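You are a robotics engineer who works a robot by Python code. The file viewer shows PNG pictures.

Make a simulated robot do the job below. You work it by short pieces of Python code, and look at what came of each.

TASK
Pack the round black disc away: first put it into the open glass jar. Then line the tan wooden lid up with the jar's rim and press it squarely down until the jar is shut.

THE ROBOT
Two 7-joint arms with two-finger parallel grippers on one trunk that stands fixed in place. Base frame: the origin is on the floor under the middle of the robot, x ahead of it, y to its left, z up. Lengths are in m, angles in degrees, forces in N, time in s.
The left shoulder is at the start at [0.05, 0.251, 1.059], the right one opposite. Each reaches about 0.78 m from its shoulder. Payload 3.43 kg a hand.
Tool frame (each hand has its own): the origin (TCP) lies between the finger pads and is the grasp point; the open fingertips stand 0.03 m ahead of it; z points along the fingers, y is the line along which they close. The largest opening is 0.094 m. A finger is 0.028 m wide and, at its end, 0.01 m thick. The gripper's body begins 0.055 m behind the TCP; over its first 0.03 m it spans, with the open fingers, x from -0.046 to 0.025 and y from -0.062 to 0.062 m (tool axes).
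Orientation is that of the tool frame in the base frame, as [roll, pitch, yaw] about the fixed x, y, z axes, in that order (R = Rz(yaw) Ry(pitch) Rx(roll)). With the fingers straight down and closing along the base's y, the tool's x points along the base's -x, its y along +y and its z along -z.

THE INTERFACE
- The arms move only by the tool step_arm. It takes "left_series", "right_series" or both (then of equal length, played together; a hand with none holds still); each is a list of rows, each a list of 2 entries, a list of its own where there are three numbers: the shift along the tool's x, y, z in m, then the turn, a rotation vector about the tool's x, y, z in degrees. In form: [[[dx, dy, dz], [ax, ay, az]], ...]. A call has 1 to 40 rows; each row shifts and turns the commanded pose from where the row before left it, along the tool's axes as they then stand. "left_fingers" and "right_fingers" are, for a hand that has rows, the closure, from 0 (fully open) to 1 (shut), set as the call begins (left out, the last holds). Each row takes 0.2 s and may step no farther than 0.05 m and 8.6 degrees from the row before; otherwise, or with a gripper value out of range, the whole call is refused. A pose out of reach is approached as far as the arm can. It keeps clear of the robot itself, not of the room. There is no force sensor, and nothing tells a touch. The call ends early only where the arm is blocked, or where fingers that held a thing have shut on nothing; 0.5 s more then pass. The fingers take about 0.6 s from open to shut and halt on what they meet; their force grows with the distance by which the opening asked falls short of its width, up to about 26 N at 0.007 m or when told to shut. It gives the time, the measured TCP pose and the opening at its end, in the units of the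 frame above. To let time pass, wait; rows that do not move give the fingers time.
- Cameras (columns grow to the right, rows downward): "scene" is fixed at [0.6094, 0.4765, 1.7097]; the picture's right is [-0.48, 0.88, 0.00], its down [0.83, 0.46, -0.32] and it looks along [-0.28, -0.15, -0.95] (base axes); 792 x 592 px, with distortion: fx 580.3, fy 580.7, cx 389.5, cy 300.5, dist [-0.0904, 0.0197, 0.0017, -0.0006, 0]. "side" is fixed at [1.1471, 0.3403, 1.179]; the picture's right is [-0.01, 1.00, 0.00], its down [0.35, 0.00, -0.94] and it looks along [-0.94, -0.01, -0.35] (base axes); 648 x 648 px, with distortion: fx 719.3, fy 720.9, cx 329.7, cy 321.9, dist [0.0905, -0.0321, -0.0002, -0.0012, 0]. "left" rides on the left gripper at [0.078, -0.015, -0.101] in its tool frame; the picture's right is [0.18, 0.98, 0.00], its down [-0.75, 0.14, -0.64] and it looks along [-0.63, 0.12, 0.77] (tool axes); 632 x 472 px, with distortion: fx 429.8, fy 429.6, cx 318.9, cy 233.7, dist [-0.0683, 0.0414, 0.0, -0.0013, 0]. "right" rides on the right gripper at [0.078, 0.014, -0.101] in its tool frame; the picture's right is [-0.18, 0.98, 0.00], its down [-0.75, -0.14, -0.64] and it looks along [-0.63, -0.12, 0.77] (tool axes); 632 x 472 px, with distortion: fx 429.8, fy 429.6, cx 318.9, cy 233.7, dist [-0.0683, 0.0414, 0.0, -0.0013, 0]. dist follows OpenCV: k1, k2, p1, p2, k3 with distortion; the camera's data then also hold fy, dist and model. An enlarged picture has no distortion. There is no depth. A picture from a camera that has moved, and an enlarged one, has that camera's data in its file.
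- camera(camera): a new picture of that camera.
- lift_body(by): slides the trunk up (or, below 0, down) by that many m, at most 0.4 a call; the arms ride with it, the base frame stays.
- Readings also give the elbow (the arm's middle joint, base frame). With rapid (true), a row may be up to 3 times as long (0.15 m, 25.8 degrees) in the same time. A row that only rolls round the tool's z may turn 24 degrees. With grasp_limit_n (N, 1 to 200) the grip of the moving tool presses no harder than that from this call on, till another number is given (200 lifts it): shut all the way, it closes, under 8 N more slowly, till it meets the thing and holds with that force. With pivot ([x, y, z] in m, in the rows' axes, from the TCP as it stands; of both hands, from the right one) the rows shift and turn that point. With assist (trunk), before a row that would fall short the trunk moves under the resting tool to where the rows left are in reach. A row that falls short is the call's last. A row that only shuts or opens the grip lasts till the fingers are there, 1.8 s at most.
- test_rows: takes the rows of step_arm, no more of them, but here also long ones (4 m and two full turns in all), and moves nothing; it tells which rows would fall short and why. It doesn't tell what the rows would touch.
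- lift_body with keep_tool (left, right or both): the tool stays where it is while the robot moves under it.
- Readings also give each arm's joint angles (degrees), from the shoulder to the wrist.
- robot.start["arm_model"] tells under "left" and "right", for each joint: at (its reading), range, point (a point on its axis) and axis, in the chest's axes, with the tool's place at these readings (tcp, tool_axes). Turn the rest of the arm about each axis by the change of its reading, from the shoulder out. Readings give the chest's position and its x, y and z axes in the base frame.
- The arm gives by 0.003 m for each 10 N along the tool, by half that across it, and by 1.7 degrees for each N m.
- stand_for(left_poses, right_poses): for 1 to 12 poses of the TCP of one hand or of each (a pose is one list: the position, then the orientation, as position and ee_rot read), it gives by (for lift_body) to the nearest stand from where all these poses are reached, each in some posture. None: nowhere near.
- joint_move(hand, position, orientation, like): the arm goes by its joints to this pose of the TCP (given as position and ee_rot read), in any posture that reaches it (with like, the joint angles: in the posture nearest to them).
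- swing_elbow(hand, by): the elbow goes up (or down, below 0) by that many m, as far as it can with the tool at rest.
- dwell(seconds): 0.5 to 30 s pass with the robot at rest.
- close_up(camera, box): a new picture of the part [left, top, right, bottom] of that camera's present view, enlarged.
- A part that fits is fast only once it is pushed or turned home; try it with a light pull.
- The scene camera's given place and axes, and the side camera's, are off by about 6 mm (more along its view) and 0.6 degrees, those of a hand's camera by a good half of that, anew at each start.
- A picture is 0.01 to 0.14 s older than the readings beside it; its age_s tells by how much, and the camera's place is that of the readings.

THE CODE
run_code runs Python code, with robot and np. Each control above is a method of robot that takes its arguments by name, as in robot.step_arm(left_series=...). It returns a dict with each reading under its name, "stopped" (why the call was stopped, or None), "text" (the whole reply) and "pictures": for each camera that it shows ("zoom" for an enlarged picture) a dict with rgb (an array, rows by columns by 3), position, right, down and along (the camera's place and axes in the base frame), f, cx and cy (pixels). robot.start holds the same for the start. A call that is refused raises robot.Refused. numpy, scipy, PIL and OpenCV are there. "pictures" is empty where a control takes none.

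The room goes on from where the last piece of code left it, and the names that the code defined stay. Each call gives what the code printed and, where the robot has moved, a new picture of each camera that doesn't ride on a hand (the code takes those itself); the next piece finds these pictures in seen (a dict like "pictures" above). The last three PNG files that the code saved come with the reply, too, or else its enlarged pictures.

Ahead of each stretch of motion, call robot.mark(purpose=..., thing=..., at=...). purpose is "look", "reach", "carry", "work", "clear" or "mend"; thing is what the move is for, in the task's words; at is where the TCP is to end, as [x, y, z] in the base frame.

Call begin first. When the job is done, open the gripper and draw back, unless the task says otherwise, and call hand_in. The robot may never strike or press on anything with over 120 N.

Request:
begin()

```text
The code runs in /workdir/runs/start0.
t: 0.0
left_position: [0.296, 0.4328, 1.078]
left_ee_rot: [-180.0, 0.1, -179.8]
left_grip_width: 0.0938
left_joint angles: [17.4, 119.9, 3.5, 109.4, 124.9, -99.8, 18.9]
left_elbow: [0.0229, 0.5095, 1.2071]
right_position: [0.3338, 0.0685, 1.0827]
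right_ee_rot: [180.0, -0.1, 179.9]
right_grip_width: 0.094
right_joint angles: [122.9, -3.3, -85.2, 78.8, -58.0, 98.3, -94.1]
right_elbow: [0.2989, -0.2139, 1.2215]
trunk travel left (down, up): [-0.275, 0.157]
chest position: [-0.0003, 0.0003, 1.0595]
chest axes: [[1.0, 0.0004, 0.0], [-0.0004, 1.0, 0.0], [0.0, 0.0, 1.0]]
at 0 s; pictures: scene, side
```

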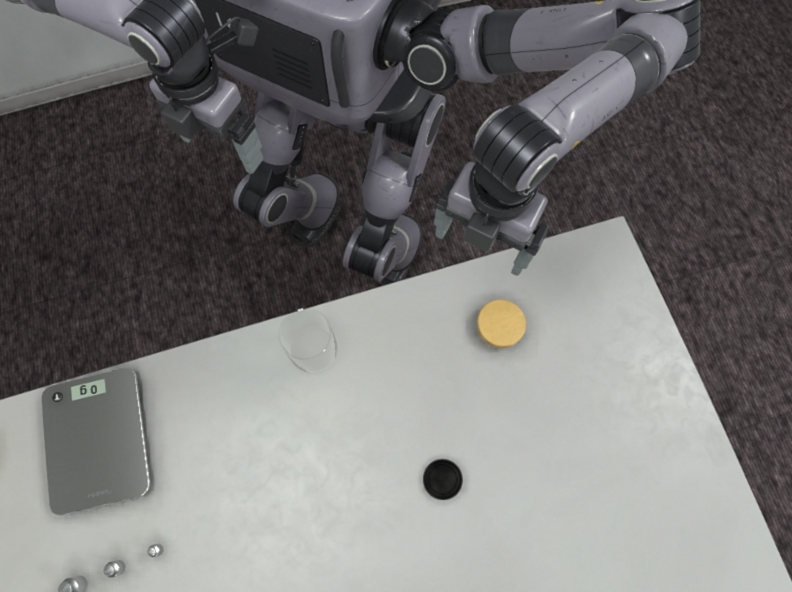

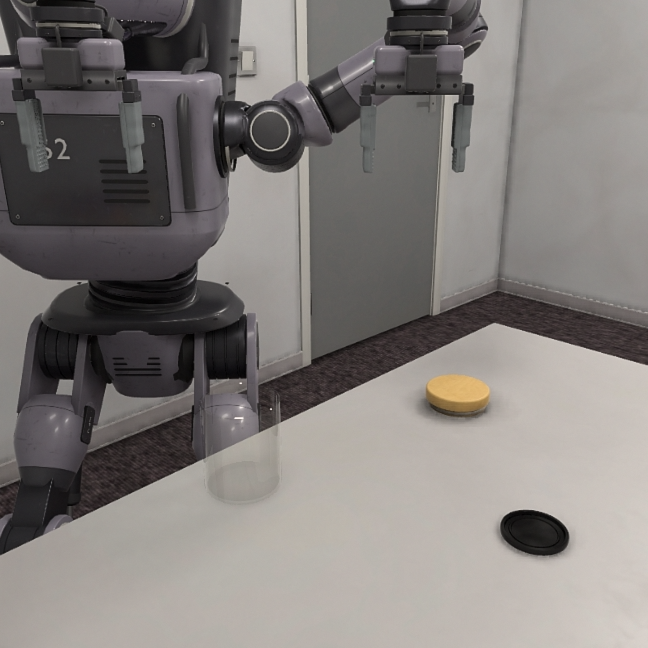

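```python
import json, cv2
from PIL import Image
print(robot.start.keys())
print(robot.start['arm_model'])
for k,v in robot.start['pictures'].items():
    print(k,{a:b for a,b in v.items() if a!='rgb'})
Z={}
def zoom(cam,box,name):
    r=robot.close_up(camera=cam,box=box)
    p=r['pictures']['zoom']
    Z[name]=p
    Image.fromarray(p['rgb']).save(name+'.png')
    print(name,p['rgb'].shape,{a:b for a,b in p.items() if a!='rgb'})
    return p
zoom('side',[175,370,315,510],'s_jar')
zoom('side',[404,340,512,448],'s_lid')
zoom('side',[480,478,588,586],'s_disc')
```

```text
dict_keys(['stopped', 'text', 't', 'left_position', 'left_ee_rot', 'left_grip_width', 'left_joint angles', 'left_elbow', 'right_position', 'right_ee_rot', 'right_grip_width', 'right_joint angles', 'right_elbow', 'trunk travel left (down, up)', 'chest position', 'chest axes', 'pictures', 'arm_model'])
{'left': {'at': [17.43, 119.88, 3.48, 109.4, 124.9, -99.78, 18.89], 'range': [[-66.0, 170.0], [-23.0, 147.0], [-147.0, 147.0], [2.0, 144.0], [-164.0, 164.0], [-115.0, 115.0], [-172.0, 172.0]], 'point': [[0.05, 0.1867, 0.0], [0.05, 0.2511, 0.0], [0.0367, 0.3285, 0.0424], [0.0243, 0.5086, 0.1485], [0.1137, 0.4956, 0.1756], [0.2964, 0.4336, 0.2092], [0.2965, 0.4336, 0.1542]], 'axis': [[0.0, -1.0, 0.0], [0.9541, 0.0, 0.2996], [0.1493, -0.867, -0.4754], [0.3172, 0.4973, -0.8075], [-0.933, 0.3165, -0.1716], [-0.3211, -0.947, -0.0009], [-0.0019, -0.0003, 1.0]], 'slides': [False, False, False, False, False, False, False], 'tcp': [0.2968, 0.4336, 0.0192], 'tool_axes': [[-1.0, -0.0028, -0.0019], [-0.0028, 1.0, 0.0003], [0.0019, 0.0003, -1.0]]}, 'right': {'at': [122.86, -3.32, -85.16, 78.83, -58.04, 98.26, -94.09], 'range': [[-66.0, 170.0], [-23.0, 147.0], [-147.0, 147.0], [2.0, 144.0], [-164.0, 164.0], [-115.0, 115.0],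 [-172.0, 172.0]], 'point': [[0.05, -0.1867, 0.0], [0.05, -0.2511, 0.0], [0.1249, -0.246, 0.0484], [0.2977, -0.214, 0.162], [0.3209, -0.1258, 0.1857], [0.3347, 0.0676, 0.2139], [0.3347, 0.0676, 0.1589]], 'axis': [[0.0, -1.0, 0.0], [0.5426, 0.0, -0.84], [0.8386, 0.0579, 0.5417], [-0.5366, -0.0842, 0.8396], [0.0701, 0.9871, 0.1438], [-0.9975, 0.0708, 0.0], [0.0, 0.0001, -1.0]], 'slides': [False, False, False, False, False, False, False], 'tcp': [0.3347, 0.0676, 0.0239], 'tool_axes': [[-1.0, -0.0005, 0.0], [-0.0005, 1.0, 0.0001], [0.0, 0.0001, -1.0]]}}
scene {'position': array([0.6094, 0.4765, 1.7097]), 'right': array([-0.4836,  0.8753,  0.    ]), 'down': array([ 0.8303,  0.4587, -0.3165]), 'along': array([-0.277 , -0.1531, -0.9486]), 'f': 580.3, 'cx': 389.5, 'cy': 300.5, 'fy': 580.7, 'dist': array([-0.0904,  0.0197,  0.0017, -0.0006,  0.    ]), 'model': 'radial', 'age_s': 0.075}
right {'position': array([0.2572, 0.0826, 1.1837]), 'right': array([ 1.833e-01,  9.831e-01, -7.000e-04]), 'down': array([ 0.7527, -0.1399,  0.6433]), 'along': array([ 0.6324, -0.1185, -0.7656]), 'f': 429.8, 'cx': 318.9, 'cy': 233.7, 'fy': 429.6, 'dist': array([-0.0683,  0.0414,  0.    , -0.0013,  0.    ]), 'model': 'radial', 'age_s': 0.081}
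left {'position': array([0.2201, 0.4185, 1.1796]), 'right': array([-0.1888,  0.982 ,  0.001 ]), 'down': array([0.7516, 0.1439, 0.6437]), 'along': array([ 0.632 ,  0.1222, -0.7653]), 'f': 429.8, 'cx': 318.9, 'cy': 233.7, 'fy': 429.6, 'dist': array([-0.0683,  0.0414,  0.    , -0.0013,  0.    ]), 'model': 'radial', 'age_s': 0.095}
side {'position': array([1.1471, 0.3403, 1.179 ]), 'right': array([-0.0082,  1.    ,  0.    ]), 'down': array([ 0.3494,  0.0029, -0.937 ]), 'along': array([-0.9369, -0.0077, -0.3494]), 'f': 719.3, 'cx': 329.7, 'cy': 321.9, 'fy': 720.9, 'dist': array([ 0.0905, -0.0321, -0.0002, -0.0012,  0.    ]), 'model': 'radial', 'age_s': 0.073}
s_jar (648, 648, 3) {'position': array([1.1471, 0.3403, 1.179 ]), 'right': array([-0.0082,  1.    ,  0.    ]), 'down': array([ 0.3494,  0.0029, -0.937 ]), 'along': array([-0.9369, -0.0077, -0.3494]), 'f': 3344.7, 'cx': 715.5, 'cy': -221.0, 'age_s': 0.073}
s_lid (648, 648, 3) {'position': array([1.1471, 0.3403, 1.179 ]), 'right': array([-0.0082,  1.    ,  0.    ]), 'down': array([ 0.3494,  0.0029, -0.937 ]), 'along': array([-0.9369, -0.0077, -0.3494]), 'f': 4340.3, 'cx': -447.0, 'cy': -108.7, 'age_s': 0.073}
s_disc (648, 648, 3) {'position': array([1.1471, 0.3403, 1.179 ]), 'right': array([-0.0082,  1.    ,  0.    ]), 'down': array([ 0.3494,  0.0029, -0.937 ]), 'along': array([-0.9369, -0.0077, -0.3494]), 'f': 4373.0, 'cx': -902.0, 'cy': -933.0, 'age_s': 0.073}
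at 0 s; pictures: s_jar.png, s_lid.png, s_disc.png
```

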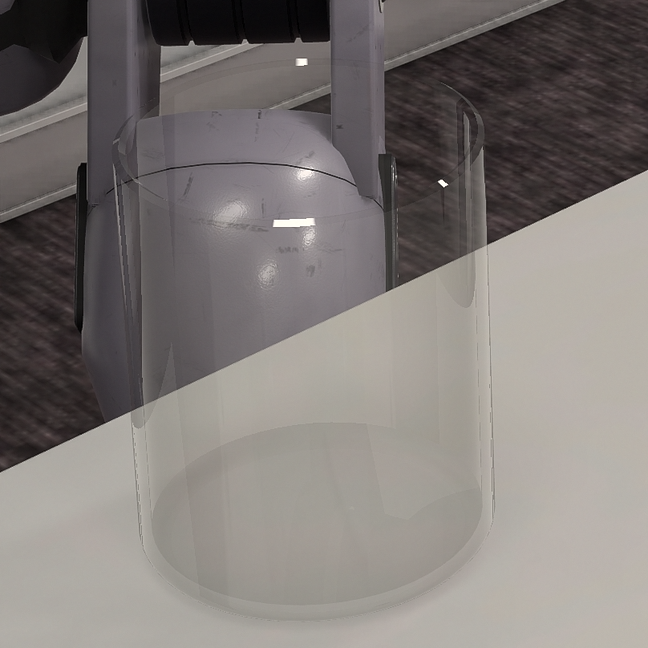

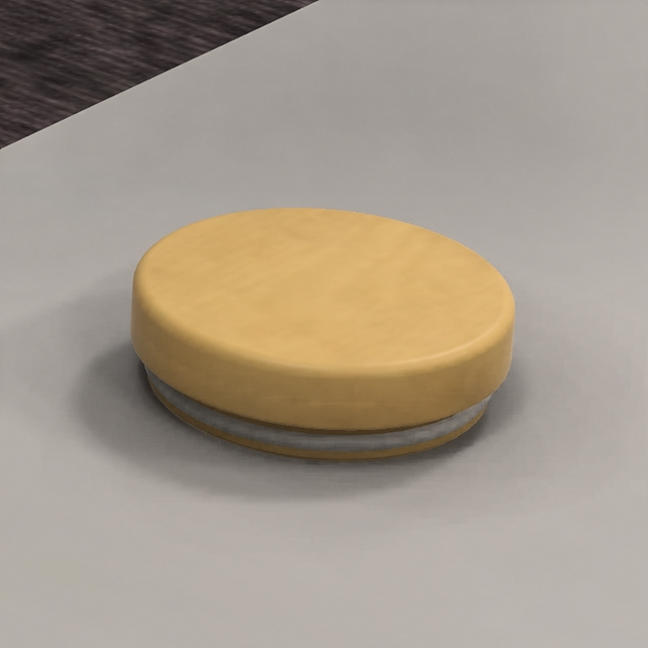

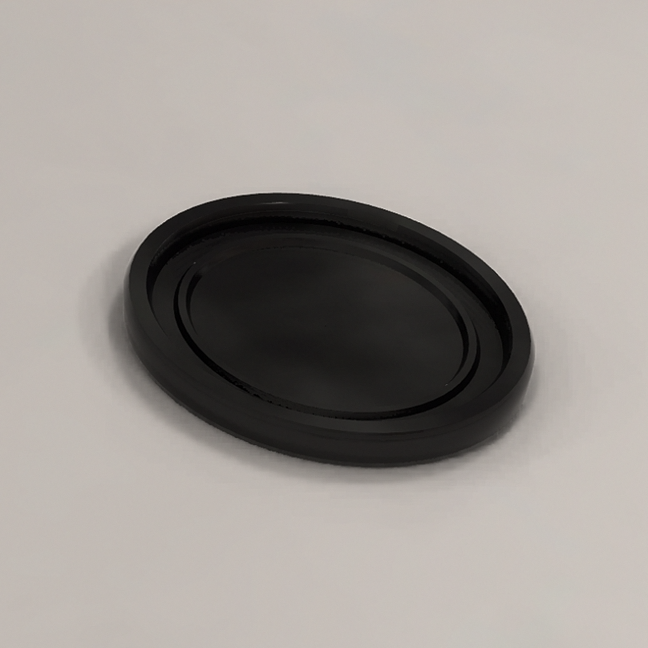

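```python
zoom('scene',[242,290,374,389],'c_jar')
zoom('scene',[436,275,568,374],'c_lid')
zoom('scene',[376,430,508,529],'c_disc')
```

```text
c_jar (588, 792, 3) {'position': array([0.6094, 0.4765, 1.7097]), 'right': array([-0.4836,  0.8753,  0.    ]), 'down': array([ 0.8303,  0.4587, -0.3165]), 'along': array([-0.277 , -0.1531, -0.9486]), 'f': 3425.8, 'cx': 880.0, 'cy': 62.5, 'age_s': 0.075}
c_lid (588, 792, 3) {'position': array([0.6094, 0.4765, 1.7097]), 'right': array([-0.4836,  0.8753,  0.    ]), 'down': array([ 0.8303,  0.4587, -0.3165]), 'along': array([-0.277 , -0.1531, -0.9486]), 'f': 3413.7, 'cx': -271.5, 'cy': 151.6, 'age_s': 0.075}
c_disc (588, 792, 3) {'position': array([0.6094, 0.4765, 1.7097]), 'right': array([-0.4836,  0.8753,  0.    ]), 'down': array([ 0.8303,  0.4587, -0.3165]), 'along': array([-0.277 , -0.1531, -0.9486]), 'f': 3339.8, 'cx': 88.1, 'cy': -747.3, 'age_s': 0.075}
at 0 s; pictures: c_jar.png, c_lid.png, c_disc.png
```

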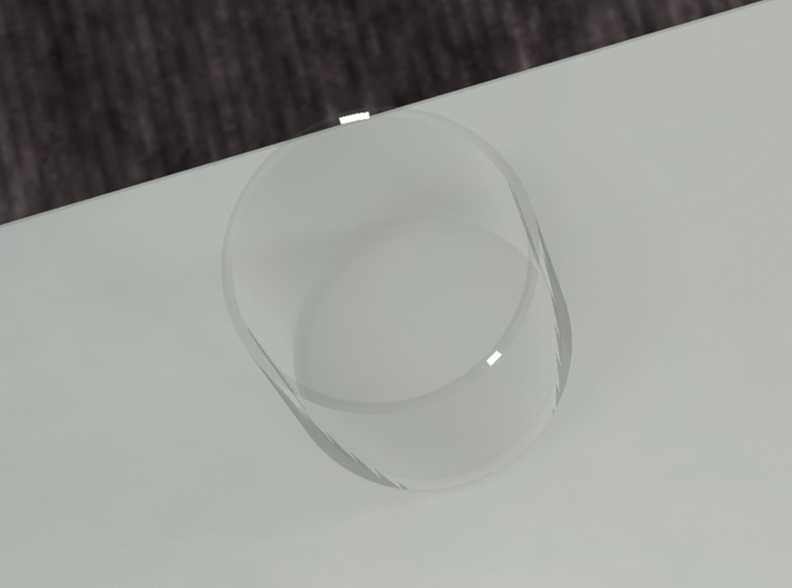

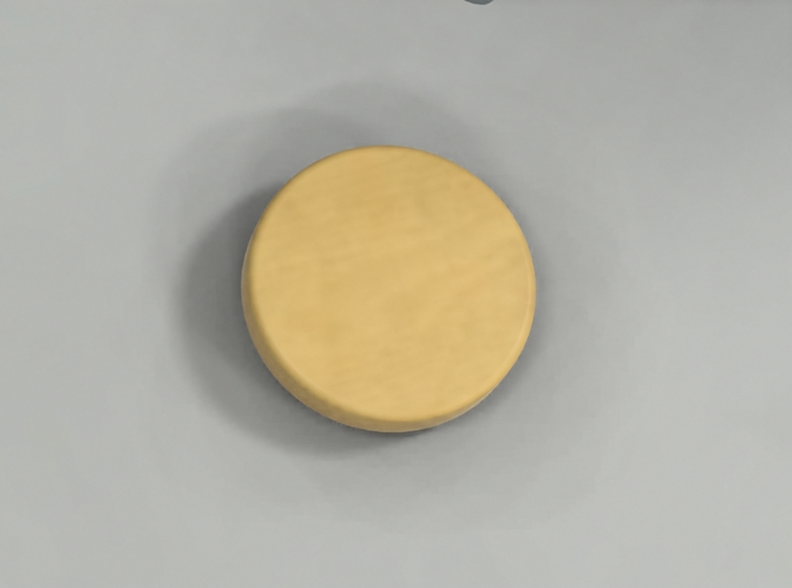

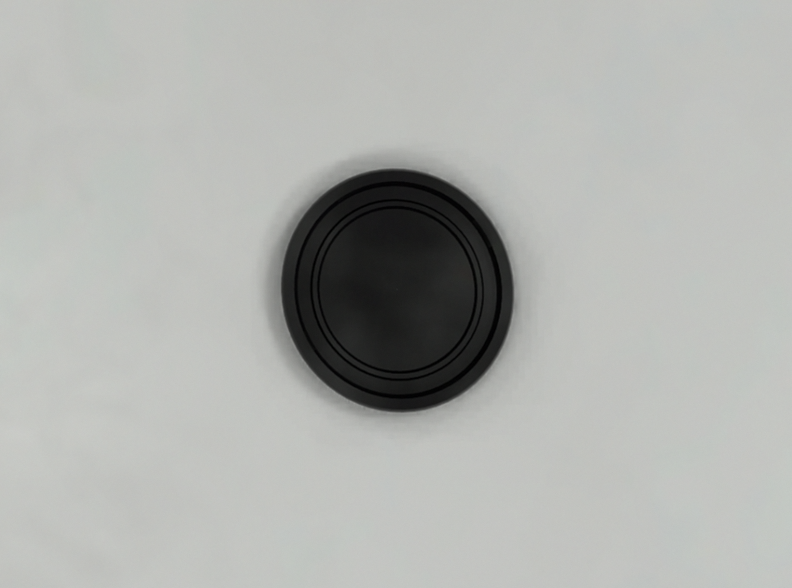

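```python
P0={}
for c in ['left','right']:
    P0[c]=robot.camera(camera=c)['pictures'][c]
    Image.fromarray(P0[c]['rgb']).save(c+'0.png')
```

```text
at 0 s; pictures: left0.png, right0.png
```

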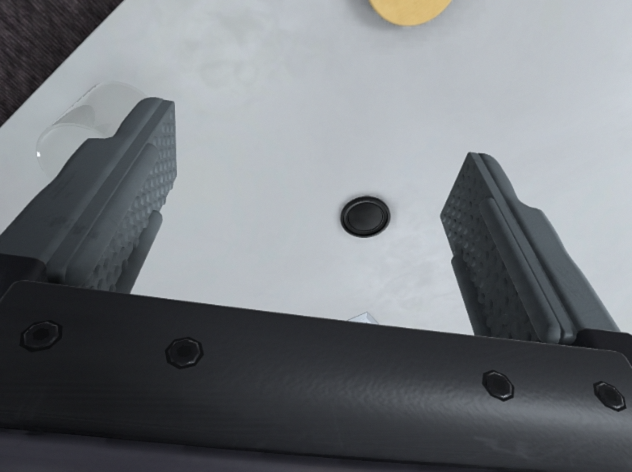

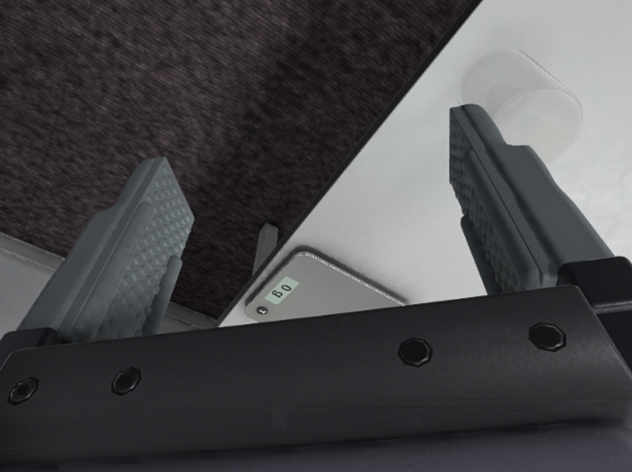

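```python
from scipy.spatial.transform import Rotation as Rot
from scipy.optimize import least_squares
def Kof(p):
    return np.array([[p['f'],0,p['cx']],[0,p.get('fy',p['f']),p['cy']],[0,0,1.]])
def Rof(p):
    M=np.array([p['right'],p['down'],p['along']],float)
    U,S,Vt=np.linalg.svd(M); return U@Vt
def ray(p,uv):
    uv=np.array(uv,float).reshape(-1,1,2)
    d=np.array(p['dist'],float) if 'dist' in p else None
    n=cv2.undistortPoints(uv,Kof(p),d).reshape(-1,2)
    v=np.c_[n,np.ones(len(n))]@Rof(p)
    return v/np.linalg.norm(v,axis=1,keepdims=True)
def proj(p,X):
    X=np.array(X,float).reshape(-1,3)
    c=(X-np.array(p['position']))@Rof(p).T
    d=np.array(p['dist'],float) if 'dist' in p else np.zeros(5)
    return cv2.projectPoints(c,np.zeros(3),np.zeros(3),Kof(p),d)[0].reshape(-1,2)
def onz(p,uv,z):
    v=ray(p,uv); o=np.array(p['position'])
    return o+v*((z-o[2])/v[:,2])[:,None]
def tri(obs):
    A=np.zeros((3,3));b=np.zeros(3)
    for p,uv in obs:
        v=ray(p,uv)[0];M=np.eye(3)-np.outer(v,v);A+=M;b+=M@np.array(p['position'])
    X=np.linalg.solve(A,b)
    e=[np.linalg.norm(np.cross(ray(p,uv)[0],X-np.array(p['position']))) for p,uv in obs]
    return X.round(4),np.round(e,4)
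print('disc',tri([(Z['s_disc'],(328,327)),(Z['c_disc'],(397,290))]))
print('disc',tri([(Z['s_disc'],(328,327)),(Z['c_disc'],(397,290)),(P0['left'],(365,216))]))
print('lid',tri([(Z['s_lid'],(324,286)),(Z['c_lid'],(392,283))]))
print('jar top',tri([(Z['s_jar'],(298,141)),(Z['c_jar'],(380,260))]))
print('jar bot',tri([(Z['s_jar'],(317,513)),(Z['c_jar'],(428,350))]))
zoom('left',[310,175,420,257],'l_disc')
zoom('right',[440,35,610,175],'r_jar')
zoom('left',[20,65,180,185],'l_jar')
```

```text
disc (array([0.5492, 0.539 , 0.737 ]), array([0.0029, 0.0029]))
disc (array([0.5475, 0.5407, 0.7349]), array([0.004 , 0.0028, 0.0027]))
lid (array([0.2735, 0.5076, 0.7598]), array([0.0033, 0.0033]))
jar top (array([0.4661, 0.2433, 0.8363]), array([0.0033, 0.0033]))
jar bot (array([0.4663, 0.2437, 0.7384]), array([0.0035, 0.0035]))
l_disc (472, 632, 3) {'position': array([0.2201, 0.4185, 1.1796]), 'right': array([-0.1888,  0.982 ,  0.001 ]), 'down': array([0.7516, 0.1439, 0.6437]), 'along': array([ 0.632 ,  0.1222, -0.7653]), 'f': 2455.8, 'cx': 50.7, 'cy': 337.8, 'age_s': 0.095}
r_jar (472, 632, 3) {'position': array([0.2572, 0.0826, 1.1837]), 'right': array([ 1.833e-01,  9.831e-01, -7.000e-04]), 'down': array([ 0.7527, -0.1399,  0.6433]), 'along': array([ 0.6324, -0.1185, -0.7656]), 'f': 1393.5, 'cx': -368.8, 'cy': 664.0, 'age_s': 0.081}
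l_jar (472, 632, 3) {'position': array([0.2201, 0.4185, 1.1796]), 'right': array([-0.1888,  0.982 ,  0.001 ]), 'down': array([0.7516, 0.1439, 0.6437]), 'along': array([ 0.632 ,  0.1222, -0.7653]), 'f': 1631.5, 'cx': 1162.6, 'cy': 657.8, 'age_s': 0.095}
at 0 s; pictures: l_disc.png, r_jar.png, l_jar.png
```

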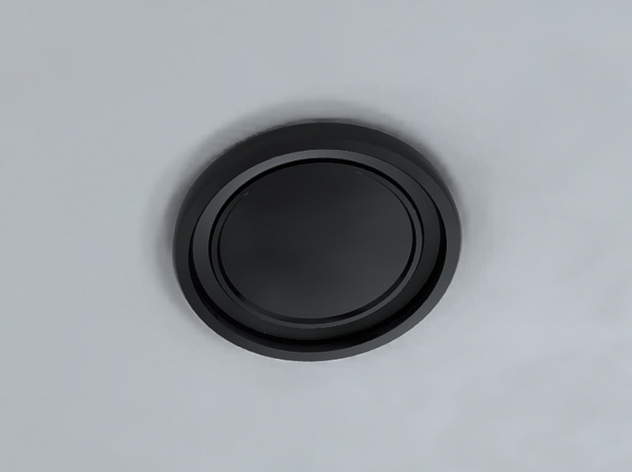

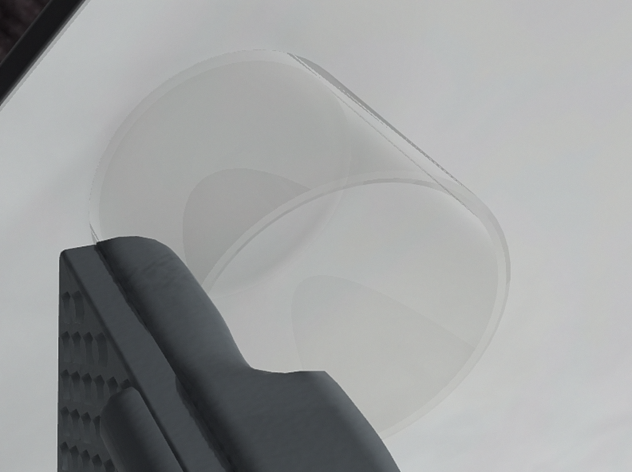

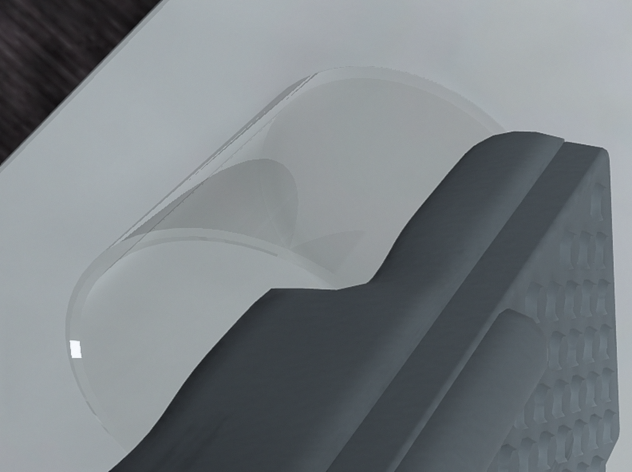

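```python
zoom('side',[350,60,480,190],'s_lf')
zoom('side',[15,55,155,195],'s_rf')
zoom('scene',[420,175,564,283],'c_lf')
```

```text
s_lf (648, 648, 3) {'position': array([1.1471, 0.3403, 1.179 ]), 'right': array([-0.0082,  1.    ,  0.    ]), 'down': array([ 0.3494,  0.0029, -0.937 ]), 'along': array([-0.9369, -0.0077, -0.3494]), 'f': 3606.6, 'cx': -101.1, 'cy': 1299.5, 'age_s': 0.073}
s_rf (648, 648, 3) {'position': array([1.1471, 0.3403, 1.179 ]), 'right': array([-0.0082,  1.    ,  0.    ]), 'down': array([ 0.3494,  0.0029, -0.937 ]), 'along': array([-0.9369, -0.0077, -0.3494]), 'f': 3385.6, 'cx': 1454.3, 'cy': 1232.8, 'age_s': 0.073}
c_lf (588, 792, 3) {'position': array([0.6094, 0.4765, 1.7097]), 'right': array([-0.4836,  0.8753,  0.    ]), 'down': array([ 0.8303,  0.4587, -0.3165]), 'along': array([-0.277 , -0.1531, -0.9486]), 'f': 3106.0, 'cx': -159.1, 'cy': 681.1, 'age_s': 0.075}
at 0 s; pictures: s_lf.png, s_rf.png, c_lf.png
```

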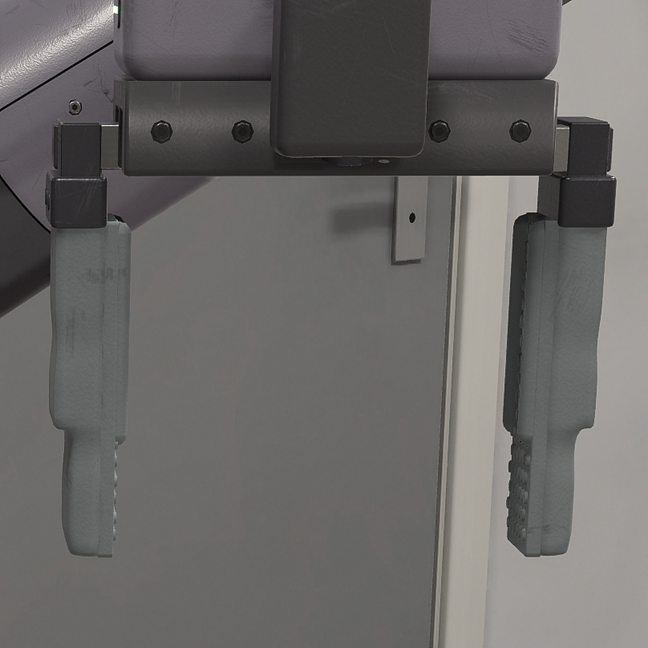

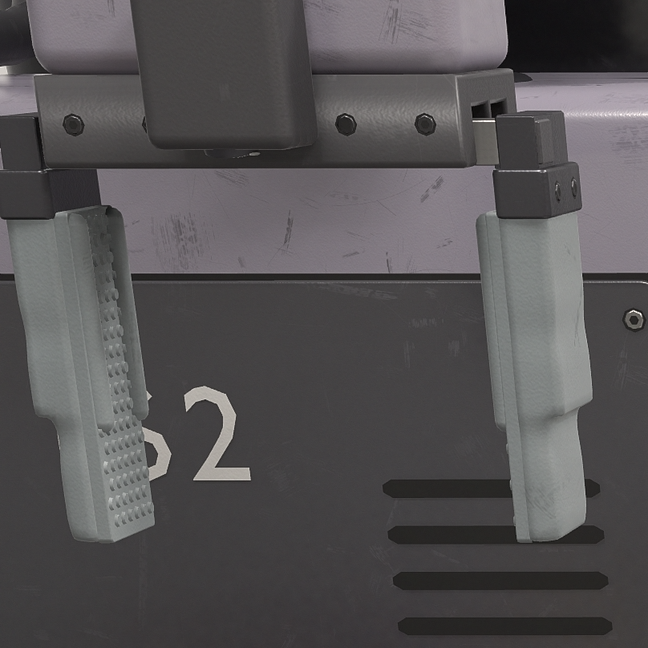

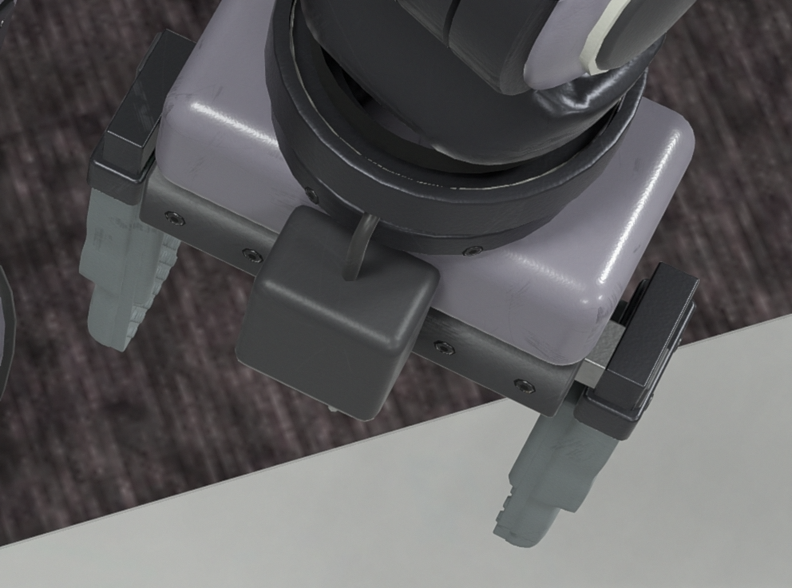

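```python
zoom('left',[70,80,250,215],'l_f1')
zoom('left',[400,135,560,255],'l_f2')
zoom('scene',[140,75,284,183],'c_rf')
```

```text
l_f1 (472, 632, 3) {'position': array([0.2201, 0.4185, 1.1796]), 'right': array([-0.1888,  0.982 ,  0.001 ]), 'down': array([0.7516, 0.1439, 0.6437]), 'along': array([ 0.632 ,  0.1222, -0.7653]), 'f': 1466.3, 'cx': 867.1, 'cy': 536.1, 'age_s': 0.095}
l_f2 (472, 632, 3) {'position': array([0.2201, 0.4185, 1.1796]), 'right': array([-0.1888,  0.982 ,  0.001 ]), 'down': array([0.7516, 0.1439, 0.6437]), 'along': array([ 0.632 ,  0.1222, -0.7653]), 'f': 1643.0, 'cx': -311.0, 'cy': 387.6, 'age_s': 0.095}
c_rf (588, 792, 3) {'position': array([0.6094, 0.4765, 1.7097]), 'right': array([-0.4836,  0.8753,  0.    ]), 'down': array([ 0.8303,  0.4587, -0.3165]), 'along': array([-0.277 , -0.1531, -0.9486]), 'f': 2979.0, 'cx': 1329.0, 'cy': 1195.1, 'age_s': 0.075}
at 0 s; pictures: l_f1.png, l_f2.png, c_rf.png
```

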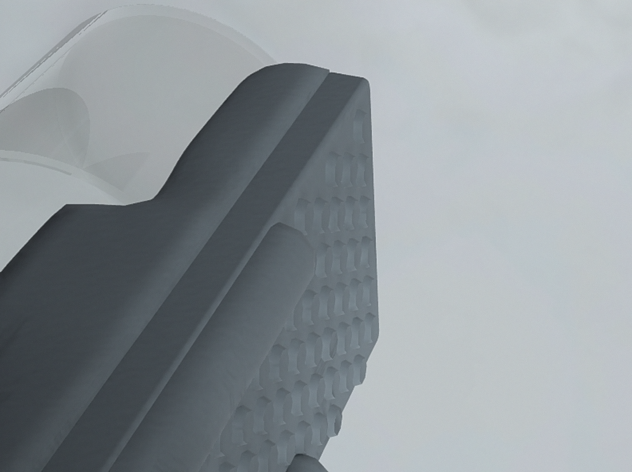

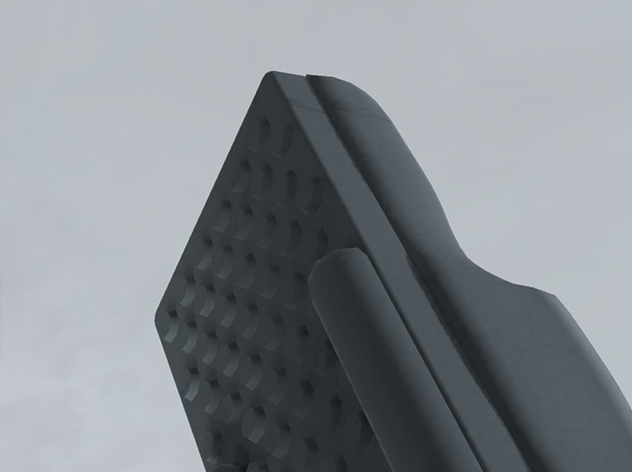

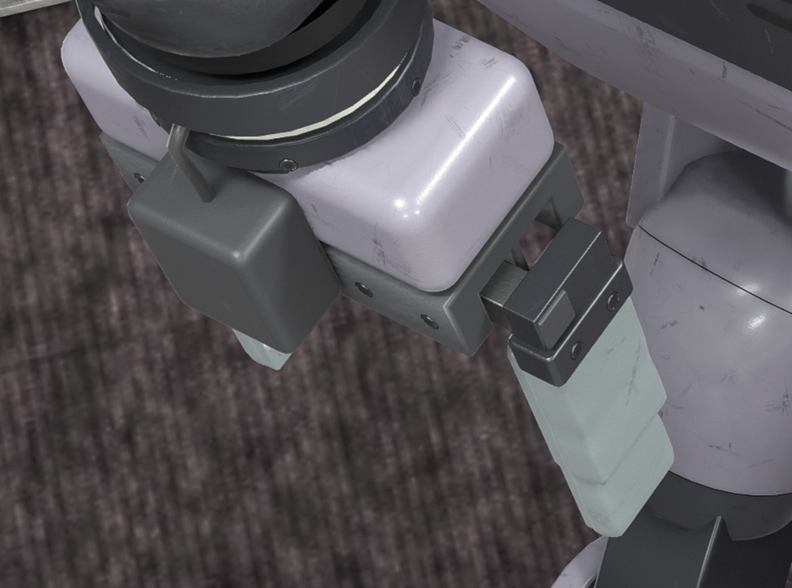

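```python
S=robot.start
def pose(r,h): return np.array(r[h+'_position'],float), Rot.from_euler('xyz',r[h+'_ee_rot'],degrees=True).as_matrix()
for h in ['left','right']:
    t,R=pose(S,h); print(h,R.T@(P0[h]['position']-t), (Rof(P0[h])@R).round(4))
def contour(mask,n=40):
    cs,_=cv2.findContours(mask.astype(np.uint8),cv2.RETR_EXTERNAL,cv2.CHAIN_APPROX_NONE)
    c=max(cs,key=cv2.contourArea)[:,0,:].astype(float)
    m=c.mean(0); c=c+0.5*(c-m)/np.linalg.norm(c-m,axis=1,keepdims=True)
    return c[np.linspace(0,len(c)-1,n).astype(int)]
def dmask(p,th=95): return cv2.GaussianBlur(p['rgb'].mean(2),(3,3),0)<th
def lmask(p):
    a=cv2.GaussianBlur(p['rgb'].astype(float),(3,3),0); return (a[...,0]-a[...,2])>25
def enh(name,lo=None,hi=None,s=1.5):
    g=Z[name]['rgb'].mean(2).astype(np.float32)
    g=cv2.GaussianBlur(g,(0,0),0.8)
    d=g-cv2.GaussianBlur(g,(0,0),10)
    o=np.clip(128+d*14,0,255).astype(np.uint8)
    Image.fromarray(o).save(name+'_e.png')
for n in ['s_jar','c_jar','r_jar']: enh(n)
```

```text
left [ 0.07577201 -0.01403497 -0.1017324 ] [[ 0.1854  0.9827 -0.0013]
 [-0.7532  0.1413 -0.6424]
 [-0.6311  0.12    0.7664]]
right [ 0.07680065  0.01396629 -0.10086611] [[-1.816e-01  9.834e-01  4.000e-04]
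 [-7.518e-01 -1.386e-01 -6.447e-01]
 [-6.339e-01 -1.174e-01  7.645e-01]]
at 0 s; pictures: s_jar_e.png, c_jar_e.png, r_jar_e.png
```

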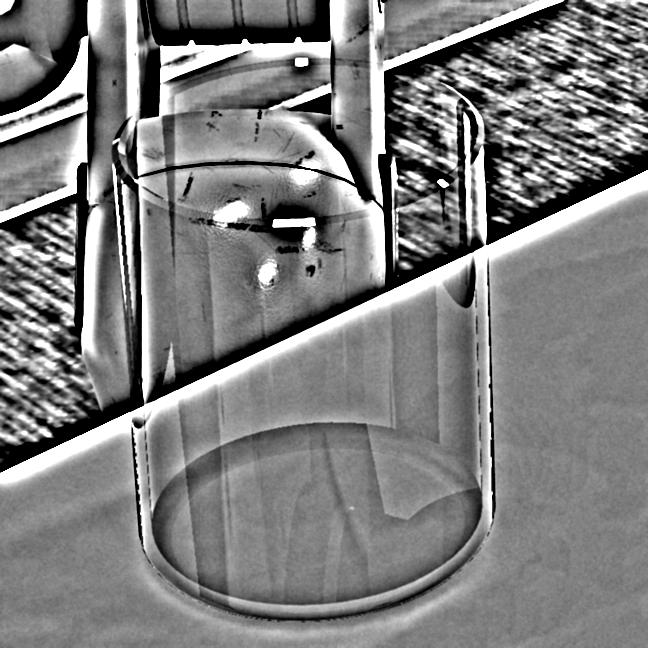

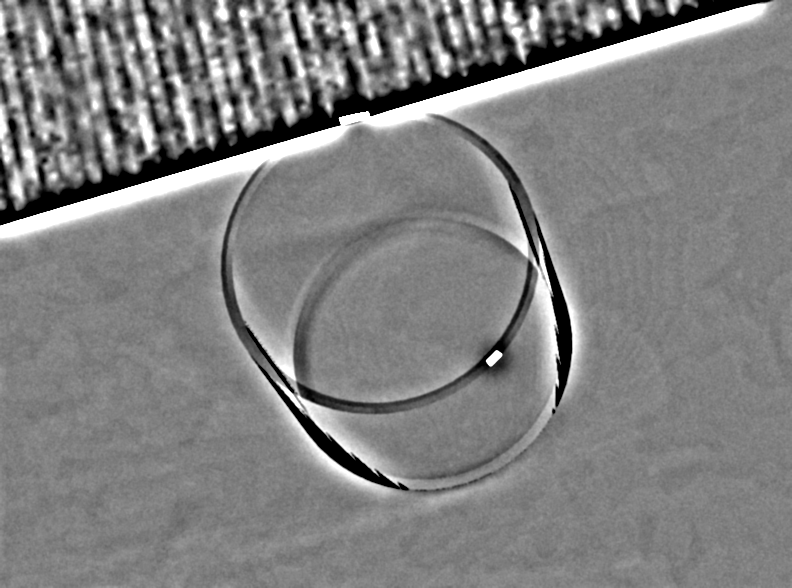

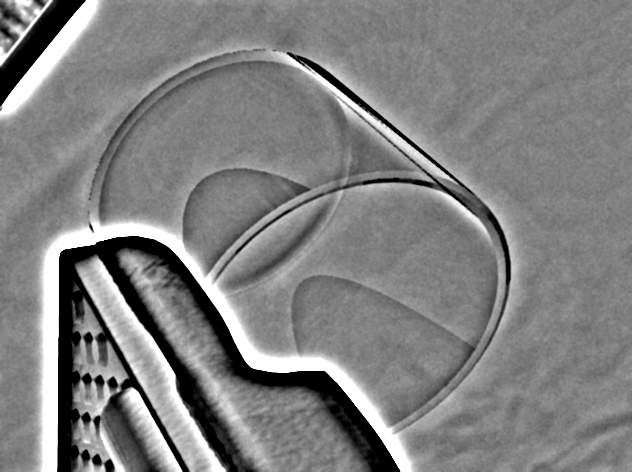

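```python
from scipy.spatial import ConvexHull
def orth(M):
    U,_,Vt=np.linalg.svd(np.array(M,float)); return U@Vt
MOUNT={'left':(np.array([0.0776,-0.0146,-0.101]),orth([[0.1837,0.983,0],[-0.752,0.1405,-0.6438],[-0.6329,0.1183,0.7652]])),
       'right':(np.array([0.0776,0.0144,-0.101]),orth([[-0.1837,0.983,0],[-0.752,-0.1405,-0.6438],[-0.6329,-0.1183,0.7652]]))}
def tool_from_cam(p,h):
    m,Rm=MOUNT[h]; R=Rof(p).T@Rm
    return np.array(p['position'])-R@m,R
for h in ['left','right']:
    t,R=tool_from_cam(P0[h],h); print(h,t.round(4),Rot.from_matrix(R).as_euler('xyz',degrees=True).round(2))
T0={h:tool_from_cam(P0[h],h) for h in ['left','right']}
Z['l_0']=P0['left'];Z['r_0']=P0['right']
CAM={'s':'side','c':'scene','l':'left','r':'right'}
# params: name:(init, prior sigma)
PAR={}
for c,(sp,sr) in {'s':(0.005,0.5),'c':(0.005,0.5),'l':(0.003,0.3),'r':(0.003,0.3)}.items():
    for i in range(3):
        PAR[f'{c}t{i}']=(0,sp*(1.6 if i==2 else 1)); PAR[f'{c}r{i}']=(0,np.radians(sr))
PAR.update(fa=(0.0135,0.001),fb=(0.001,0.001),fc=(0.03,0.0005),sx=(0.025,0.003),s1=(0.022,0.005),s2=(0.04,0.005),sz=(-0.065,0.01),
  tz=(0.733,0.02),dx=(0.548,0.02),dy=(0.54,0.02),dr=(0.032,0.01),dh=(0.007,0.004),
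  lx=(0.2735,0.02),ly=(0.5076,0.02),lr=(0.042,0.01),lh=(0.027,0.01),lt=(0.015,0.005),pr=(0.038,0.005),
  jx=(0.466,0.02),jy=(0.2435,0.02),jr=(0.042,0.01),ji=(0.039,0.01),jh=(0.1,0.02),jf=(0.004,0.003))
def cam(name,q):
    p=dict(Z[name]);c=name[0];R=Rof(p)
    p['position']=np.array(p['position'])+R.T@np.array([q[f'{c}t{i}'] for i in range(3)])
    R2=Rot.from_rotvec([q[f'{c}r{i}'] for i in range(3)]).as_matrix()@R
    p['right'],p['down'],p['along']=R2
    return p
TH=np.linspace(0,2*np.pi,120,endpoint=False)
def circ(x,y,z,r): return np.c_[x+r*np.cos(TH),y+r*np.sin(TH),np.full(len(TH),z)]
def hulld(p,X,pts):
    H=ConvexHull(proj(p,X)); return (np.array(pts,float)@H.equations[:,:2].T+H.equations[:,2]).max(1)
def rcyl(x,y,z0,z1,r,e0,e1):
    L=[]
    for a in np.radians([0,30,60,90]):
        L.append(circ(x,y,z1-e1+e1*np.sin(a),r-e1+e1*np.cos(a)))
        L.append(circ(x,y,z0+e0-e0*np.sin(a),r-e0+e0*np.cos(a)))
    return np.vstack(L)
SH={'disc':lambda q:rcyl(q['dx'],q['dy'],q['tz'],q['tz']+q['dh'],q['dr'],0.001,0.001),
    'lid':lambda q:rcyl(q['lx'],q['ly'],q['tz']+q['lh']-q['lt'],q['tz']+q['lh'],q['lr'],0.0005,0.0025),
    'plug':lambda q:circ(q['lx'],q['ly'],q['tz'],q['pr']),
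    'rimo':lambda q:circ(q['jx'],q['jy'],q['tz']+q['jh'],q['jr']),
    'rimi':lambda q:circ(q['jx'],q['jy'],q['tz']+q['jh'],q['ji']),
    'rimm':lambda q:circ(q['jx'],q['jy'],q['tz']+q['jh'],(q['ji']+q['jr'])/2),
    'floor':lambda q:circ(q['jx'],q['jy'],q['tz']+q['jf'],q['ji']),
    'jar':lambda q:rcyl(q['jx'],q['jy'],q['tz'],q['tz']+q['jh'],q['jr'],0.002,0.0003)}
OUT=[(n,'disc',contour(dmask(Z[n]),24)) for n in ['s_disc','c_disc','l_disc']]
c=contour(lmask(Z['s_lid']),40); OUT.append(('s_lid','lid',np.vstack([c[c[:,1]<345],[(330,430),(250,418),(430,420)]])))
OUT.append(('s_lid','plug',[(330,459),(240,444),(420,451),(180,416),(470,428)]))
OUT.append(('c_lid','lid',contour(lmask(Z['c_lid']),24)))
c=contour(lmask(Z['l_0']),30); OUT.append(('l_0','lid',c[c[:,1]>3]))
OUT+=[('s_jar','rimo',[(112,150),(484,130),(301,58),(293,228)]),
 ('s_jar','floor',[(152,525),(481,500),(325,422),(305,605)]),
 ('s_jar','jar',[(133,430),(140,530),(489,290),(494,500),(305,620),(200,601),(430,593)]),
 ('c_jar','rimo',[(221,272),(378,414),(354,113),(500,151),(243,188),(499,361)]),
 ('c_jar','rimi',[(231,272),(378,403),(529,262),(490,354)]),
 ('c_jar','jar',[(573,340),(425,491),(330,461),(510,463)]),
 ('r_jar','rimo',[(511,275),(395,171),(478,364),(400,431),(265,218)]),
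 ('r_jar','jar',[(262,49),(89,215),(150,92),(380,116)]),
 ('r_jar','floor',[(100,215),(255,61),(155,101)]),
 ('l_jar','rimo',[(66,335),(185,228),(100,425)]),
 ('l_jar','jar',[(355,66),(470,101),(220,150)])]
# gripper features: (picture, tool pose, width, kind, sign x, index y, pixel)
FE=[]
def fe(n,T,w,L):
    for k,a,b,uv in L: FE.append((n,T,w,k,a,b,uv))
fe('s_lf',T0['left'],.094,[('c',-1,-1,(112,557)),('c',-1,1,(526,557)),('c',1,1,(507,538)),('s',-1,-2,(161,131)),('s',-1,-1,(241,131)),('s',-1,1,(439,131)),('s',-1,2,(519,131))])
fe('s_rf',T0['right'],.094,[('c',-1,-1,(112,542)),('c',1,-1,(155,525)),('c',-1,1,(518,542)),('s',-1,-2,(72,124)),('s',-1,1,(345,124)),('s',-1,2,(424,124))])
fe('c_lf',T0['left'],.094,[('c',-1,-1,(123,351)),('s',-1,-2,(175,218)),('s',-1,-1,(253,255)),('s',-1,1,(444,348)),('s',-1,2,(524,386))])
fe('c_rf',T0['right'],.094,[('c',-1,-1,(279,370)),('s',-1,1,(363,289)),('s',-1,2,(429,322))])
fe('l_f1',T0['left'],.094,[('c',1,-1,(369,77)),('c',-1,-1,(379,338))])
fe('l_f2',T0['left'],.094,[('c',1,1,(268,69)),('c',-1,1,(154,321))])
fe('l_0',T0['left'],.094,[('s',1,-2,(41,335)),('s',1,-1,(184,352)),('s',1,1,(498,385)),('s',1,2,(609,395))])
fe('r_0',T0['right'],.094,[('s',1,-2,(23,390)),('s',1,-1,(125,380)),('s',1,1,(415,352)),('s',1,2,(547,336)),('c',1,-1,(166,157)),('c',-1,-1,(194,219)),('c',1,1,(450,107)),('c',-1,1,(449,181))])
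def fpt(q,w,k,a,b):
    if k=='c': return np.array([a*q['fa'],b*(w/2+q['fb']),q['fc']])
    return np.array([a*q['sx'],np.sign(b)*q['s%d'%abs(b)],q['sz']])
def solve(verbose=True):
    names=list(PAR);x0=np.array([PAR[n][0] for n in names],float);sg=np.array([PAR[n][1] for n in names])
    def res(u,rep=False):
        q=dict(zip(names,x0+u*sg));r=[u];C={}
        def g(n):
            if n not in C:C[n]=cam(n,q)
            return C[n]
        for n,s,pts in OUT:
            e=hulld(g(n),SH[s](q),pts); sig=(1.5 if Z[n]['f']>1000 else 0.8)*max(1,np.sqrt(len(pts)/8))
            r.append(e/sig)
            if rep:print(n,s,np.sqrt((e**2).mean()).round(2))
        for n,(t,R),w,k,a,b,uv in FE:
            e=proj(g(n),t+R@fpt(q,w,k,a,b))[0]-uv
            r.append(e/(2.5 if Z[n]['f']>1000 else 1.5))
            if rep and np.abs(e).max()>2.5:print(n,k,a,b,e.round(1))
        return np.concatenate(r)
    s=least_squares(res,np.zeros(len(names)),diff_step=None,loss='soft_l1',f_scale=2)
    q=dict(zip(names,x0+s.x*sg)); sd=np.sqrt(np.diag(np.linalg.inv(s.jac.T@s.jac)))*sg
    if verbose: res(s.x,True)
    print('; '.join(f'{n}={q[n]:.4f}±{d:.4f}' for n,d in zip(names,sd)))
    return q
Q=solve()
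```

```text
left [0.2976 0.4336 1.0786] [ 1.7995e+02 -2.0000e-02 -1.7970e+02]
right [0.3347 0.0682 1.0826] [-1.7997e+02 -5.0000e-02 -1.7998e+02]
s_disc disc 1.65
c_disc disc 0.89
l_disc disc 1.02
s_lid lid 0.66
s_lid plug 0.18
c_lid lid 0.49
l_0 lid 0.35
s_jar rimo 0.94
s_jar floor 0.73
s_jar jar 2.06
c_jar rimo 1.55
c_jar rimi 1.16
c_jar jar 1.35
r_jar rimo 0.81
r_jar jar 0.55
r_jar floor 0.66
l_jar rimo 1.4
l_jar jar 2.02
l_f1 c 1 -1 [-2.8  2.2]
l_f2 c 1 1 [-1.8 -3.1]
l_f2 c -1 1 [-2.2 -3.4]
st0=0.0014±0.0013; sr0=0.0050±0.0017; st1=-0.0023±0.0014; sr1=-0.0022±0.0015; st2=-0.0055±0.0008; sr2=-0.0005±0.0006; ct0=-0.0035±0.0011; cr0=-0.0028±0.0014; ct1=-0.0001±0.0011; cr1=-0.0023±0.0013; ct2=-0.0068±0.0009; cr2=-0.0046±0.0010; lt0=0.0012±0.0002; lr0=0.0013±0.0015; lt1=-0.0003±0.0004; lr1=0.0084±0.0010; lt2=0.0062±0.0005; lr2=-0.0040±0.0013; rt0=0.0036±0.0002; rr0=0.0027±0.0019; rt1=-0.0014±0.0004; rr1=0.0015±0.0014; rt2=0.0019±0.0006; rr2=-0.0003±0.0023; fa=0.0139±0.0001; fb=0.0009±0.0001; fc=0.0300±0.0005; sx=0.0249±0.0003; s1=0.0216±0.0001; s2=0.0393±0.0002; sz=-0.0642±0.0006; tz=0.7314±0.0007; dx=0.5504±0.0006; dy=0.5400±0.0004; dr=0.0327±0.0001; dh=0.0064±0.0003; lx=0.2701±0.0006; ly=0.5098±0.0004; lr=0.0426±0.0002; lh=0.0245±0.0005; lt=0.0148±0.0005; pr=0.0379±0.0006; jx=0.4641±0.0005; jy=0.2424±0.0003; jr=0.0423±0.0001; ji=0.0394±0.0002; jh=0.1029±0.0003; jf=0.0039±0.0004
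at 0 s; pictures: none, as the robot has not moved
```

```python
from scipy.spatial.transform import Slerp
def Rtool(yaw,tilt=0):
    # fingers down, turned by yaw about base z, fingertips leaning outward by tilt
    return Rot.from_euler('z',yaw,degrees=True).as_matrix()@Rot.from_euler('y',-tilt,degrees=True).as_matrix()@np.diag([-1.,1,-1])
def eul(R): return Rot.from_matrix(R).as_euler('xyz',degrees=True)
def rows_from(t0,R0,poses):
    rows=[];t,R=t0,R0
    for t1,R1 in poses:
        rows.append([(R.T@(np.array(t1)-t)).round(5).tolist(),np.degrees(Rot.from_matrix(R.T@R1).as_rotvec()).round(3).tolist()])
        t,R=np.array(t1),R1
    return rows
def line(t0,R0,t1,R1,n):
    s=Slerp([0,1],Rot.from_matrix([R0,R1]))
    return [(np.array(t0)+(np.array(t1)-t0)*u,s(u).as_matrix()) for u in np.arange(1,n+1)/n]
t0,R0=T0['left']
for tilt in [0,3,6,10]:
    R=Rtool(30,tilt); tip=np.array([.5504,.540,.7325]); t=tip-0.03*R[:,2]
    print(tilt,robot.stand_for(left_poses=[list(t)+list(eul(R)),list(t+[0,0,.06])+list(eul(R)),[.4641,.2424,.87]+list(eul(Rtool(0,tilt))),[.27,.51,.772]+list(eul(Rtool(0)))])['text'])
    print(robot.test_rows(left_series=rows_from(t0,R0,line(t0,R0,t+[0,0,.06],R,10)+line(t+[0,0,.06],R,t,R,3)))['text'])
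```

```text
0 by: None
left hand would fall short: row 10, 11, 12, 13 (row 10: joint 1, 2 at its end (1 is at the shoulder); short by 0.032 m and 3.0 degrees; another posture of the arm reaches the last pose; with assist the robot looks for a place from which the rows are in reach)
3 by: None
left hand would fall short: row 10, 11, 12, 13 (row 10: joint 1, 2, 5 at its end (1 is at the shoulder); short by 0.021 m and 2.0 degrees; another posture of the arm reaches the last pose; with assist the robot looks for a place from which the rows are in reach)
6 by: -0.1
left hand would fall short: row 10, 11, 12, 13 (row 10: joint 1, 2, 5 at its end (1 is at the shoulder); short by 0.01 m and 1.0 degrees; another posture of the arm reaches the last pose; with assist the robot looks for a place from which the rows are in reach)
10 by: -0.1
left hand would fall short: row 11, 12, 13 (row 11: joint 1, 2, 5 at its end (1 is at the shoulder); short by 0.009 m and 0.0 degrees; another posture of the arm reaches the last pose; with assist the robot looks for a place from which the rows are in reach)
at 0 s; pictures: scene, side
```

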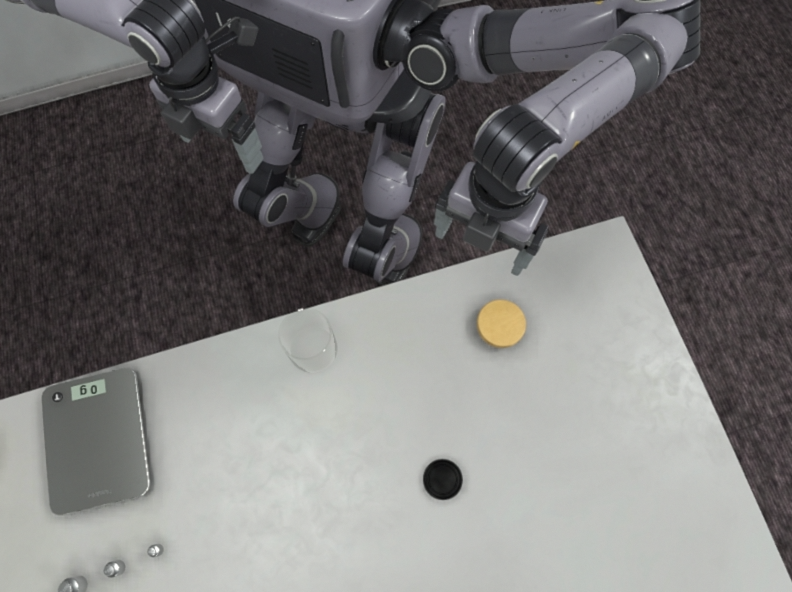

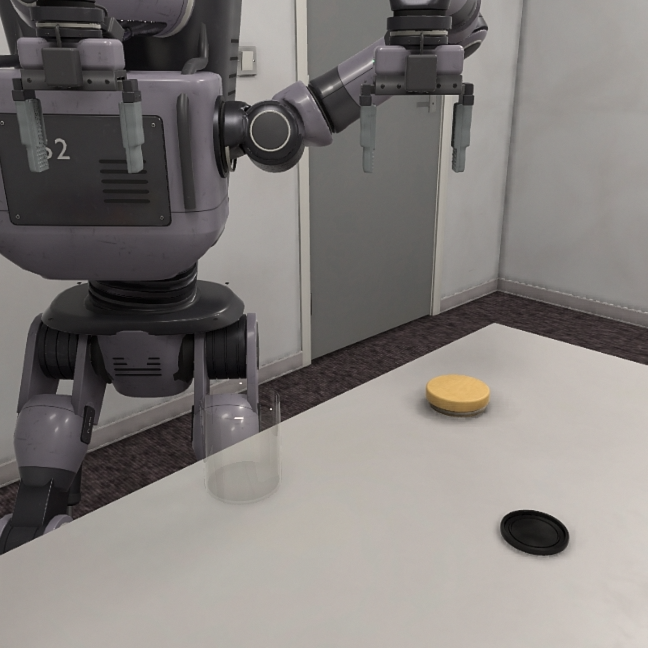

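```python
AM=S['arm_model']['left']
A_at=np.array(AM['at']);A_rg=np.array(AM['range']);A_p=np.array(AM['point']);A_ax=np.array(AM['axis']);A_ax/=np.linalg.norm(A_ax,axis=1,keepdims=True)
A_R=orth(np.array(AM['tool_axes']).T)
def fk(q,cz=1.0595,full=False):
    R=np.eye(3);t=np.zeros(3);pts=[]
    for i in range(7):
        pts.append(R@A_p[i]+t+[0,0,cz])
        Ri=cv2.Rodrigues(A_ax[i]*np.radians(q[i]-A_at[i]))[0]
        t=R@(A_p[i]-Ri@A_p[i])+t;R=R@Ri
    p=R@np.array(AM['tcp'])+t+[0,0,cz]
    return (p,R@A_R,np.array(pts)) if full else (p,R@A_R)
def ik(t,R,q0,cz=1.0595,w=1e-5):
    def f(q):
        p,Rq=fk(q,cz);return np.r_[p-t,0.2*Rot.from_matrix(R.T@Rq).as_rotvec(),w*(q-q0)]
    s=least_squares(f,np.clip(q0,A_rg[:,0]+1.1,A_rg[:,1]-1.1),bounds=(A_rg[:,0]+1,A_rg[:,1]-1))
    return s.x,np.linalg.norm(s.fun[:6])
for q4 in [2,5,8,12,16,20,25,30,40]:
    q=A_at.copy();q[3]=q4;P=fk(q,full=True)[2];print(q4,np.linalg.norm(P[5]-P[1]).round(4),end=' | ')
print()
rng=np.random.default_rng(0)
for tilt in [0,5]:
    R=Rtool(30,tilt); t=np.array([.5504,.540,.7325])-0.03*R[:,2]
    sols=[]
    for i in range(14):
        q0=rng.uniform(A_rg[:,0],A_rg[:,1]) if i else A_at
        q,e=ik(t,R,q0,0.96,1e-6)
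        if e<1e-3: sols.append(q)
    for q in sorted(sols,key=lambda q:np.abs(q-A_at).sum()): print(tilt,q.round(0),fk(q,.96,True)[2][3].round(3))
for tilt in [0,1,2,3,4,5,6]:
    R=Rtool(30,tilt); t=np.array([.5504,.540,.7325])-0.03*R[:,2]
    print(tilt,robot.stand_for(left_poses=[list(t)+list(eul(R))])['text'])
```

```text
2 0.5863 | 5 0.5869 | 8 0.5871 | 12 0.5867 | 16 0.5856 | 20 0.5837 | 25 0.5805 | 30 0.5761 | 40 0.5641 | 
0 [  75.   37.  -24.   28.   34. -101.    8.] [0.29  0.422 0.913]
0 [  73.   34.  -11.   28.   21. -103.    5.] [0.295 0.413 0.907]
0 [ 91.  16.  95.  28. -95. -88. -14.] [0.33  0.353 0.961]
0 [ 102.   22.  143.   28. -147.  -77.   -8.] [0.319 0.375 1.   ]
0 [  82.   43.  -63.   28. -112.   95. -167.] [0.28  0.439 0.936]
0 [  86.   44.  -80.   28.  -97.   91. -166.] [0.279 0.443 0.949]
5 [  68.   43.  -31.   44.   45. -100.   15.] [0.264 0.447 0.891]
5 [  67.   42.  -28.   44.   43. -101.   15.] [0.265 0.445 0.889]
5 [ 72.  47. -46.  44.  57. -96.  19.] [0.258 0.459 0.907]
5 [  64.   32.    2.   44.   12. -106.    5.] [0.286 0.409 0.867]
5 [  64.   32.    2.   44.   12. -106.    4.] [0.286 0.408 0.867]
5 [  96.   51. -106.   44.   99.  -80.   22.] [0.252 0.47  0.974]
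5 [ 80.  10.  67.  44. 117.  94. 160.] [0.336 0.323 0.916]
5 [ 81.  10.  71.  44. 113.  93. 159.] [0.338 0.321 0.922]
5 [106.  16. 135.  44.  43.  67. 165.] [0.325 0.345 1.026]
5 [109.  19. 146.  44.  29.  64. 169.] [0.317 0.36  1.037]
0 by: None
1 by: None
2 by: None
3 by: None
4 by: None
5 by: None
6 by: -0.1
at 0 s; pictures: scene, side
```

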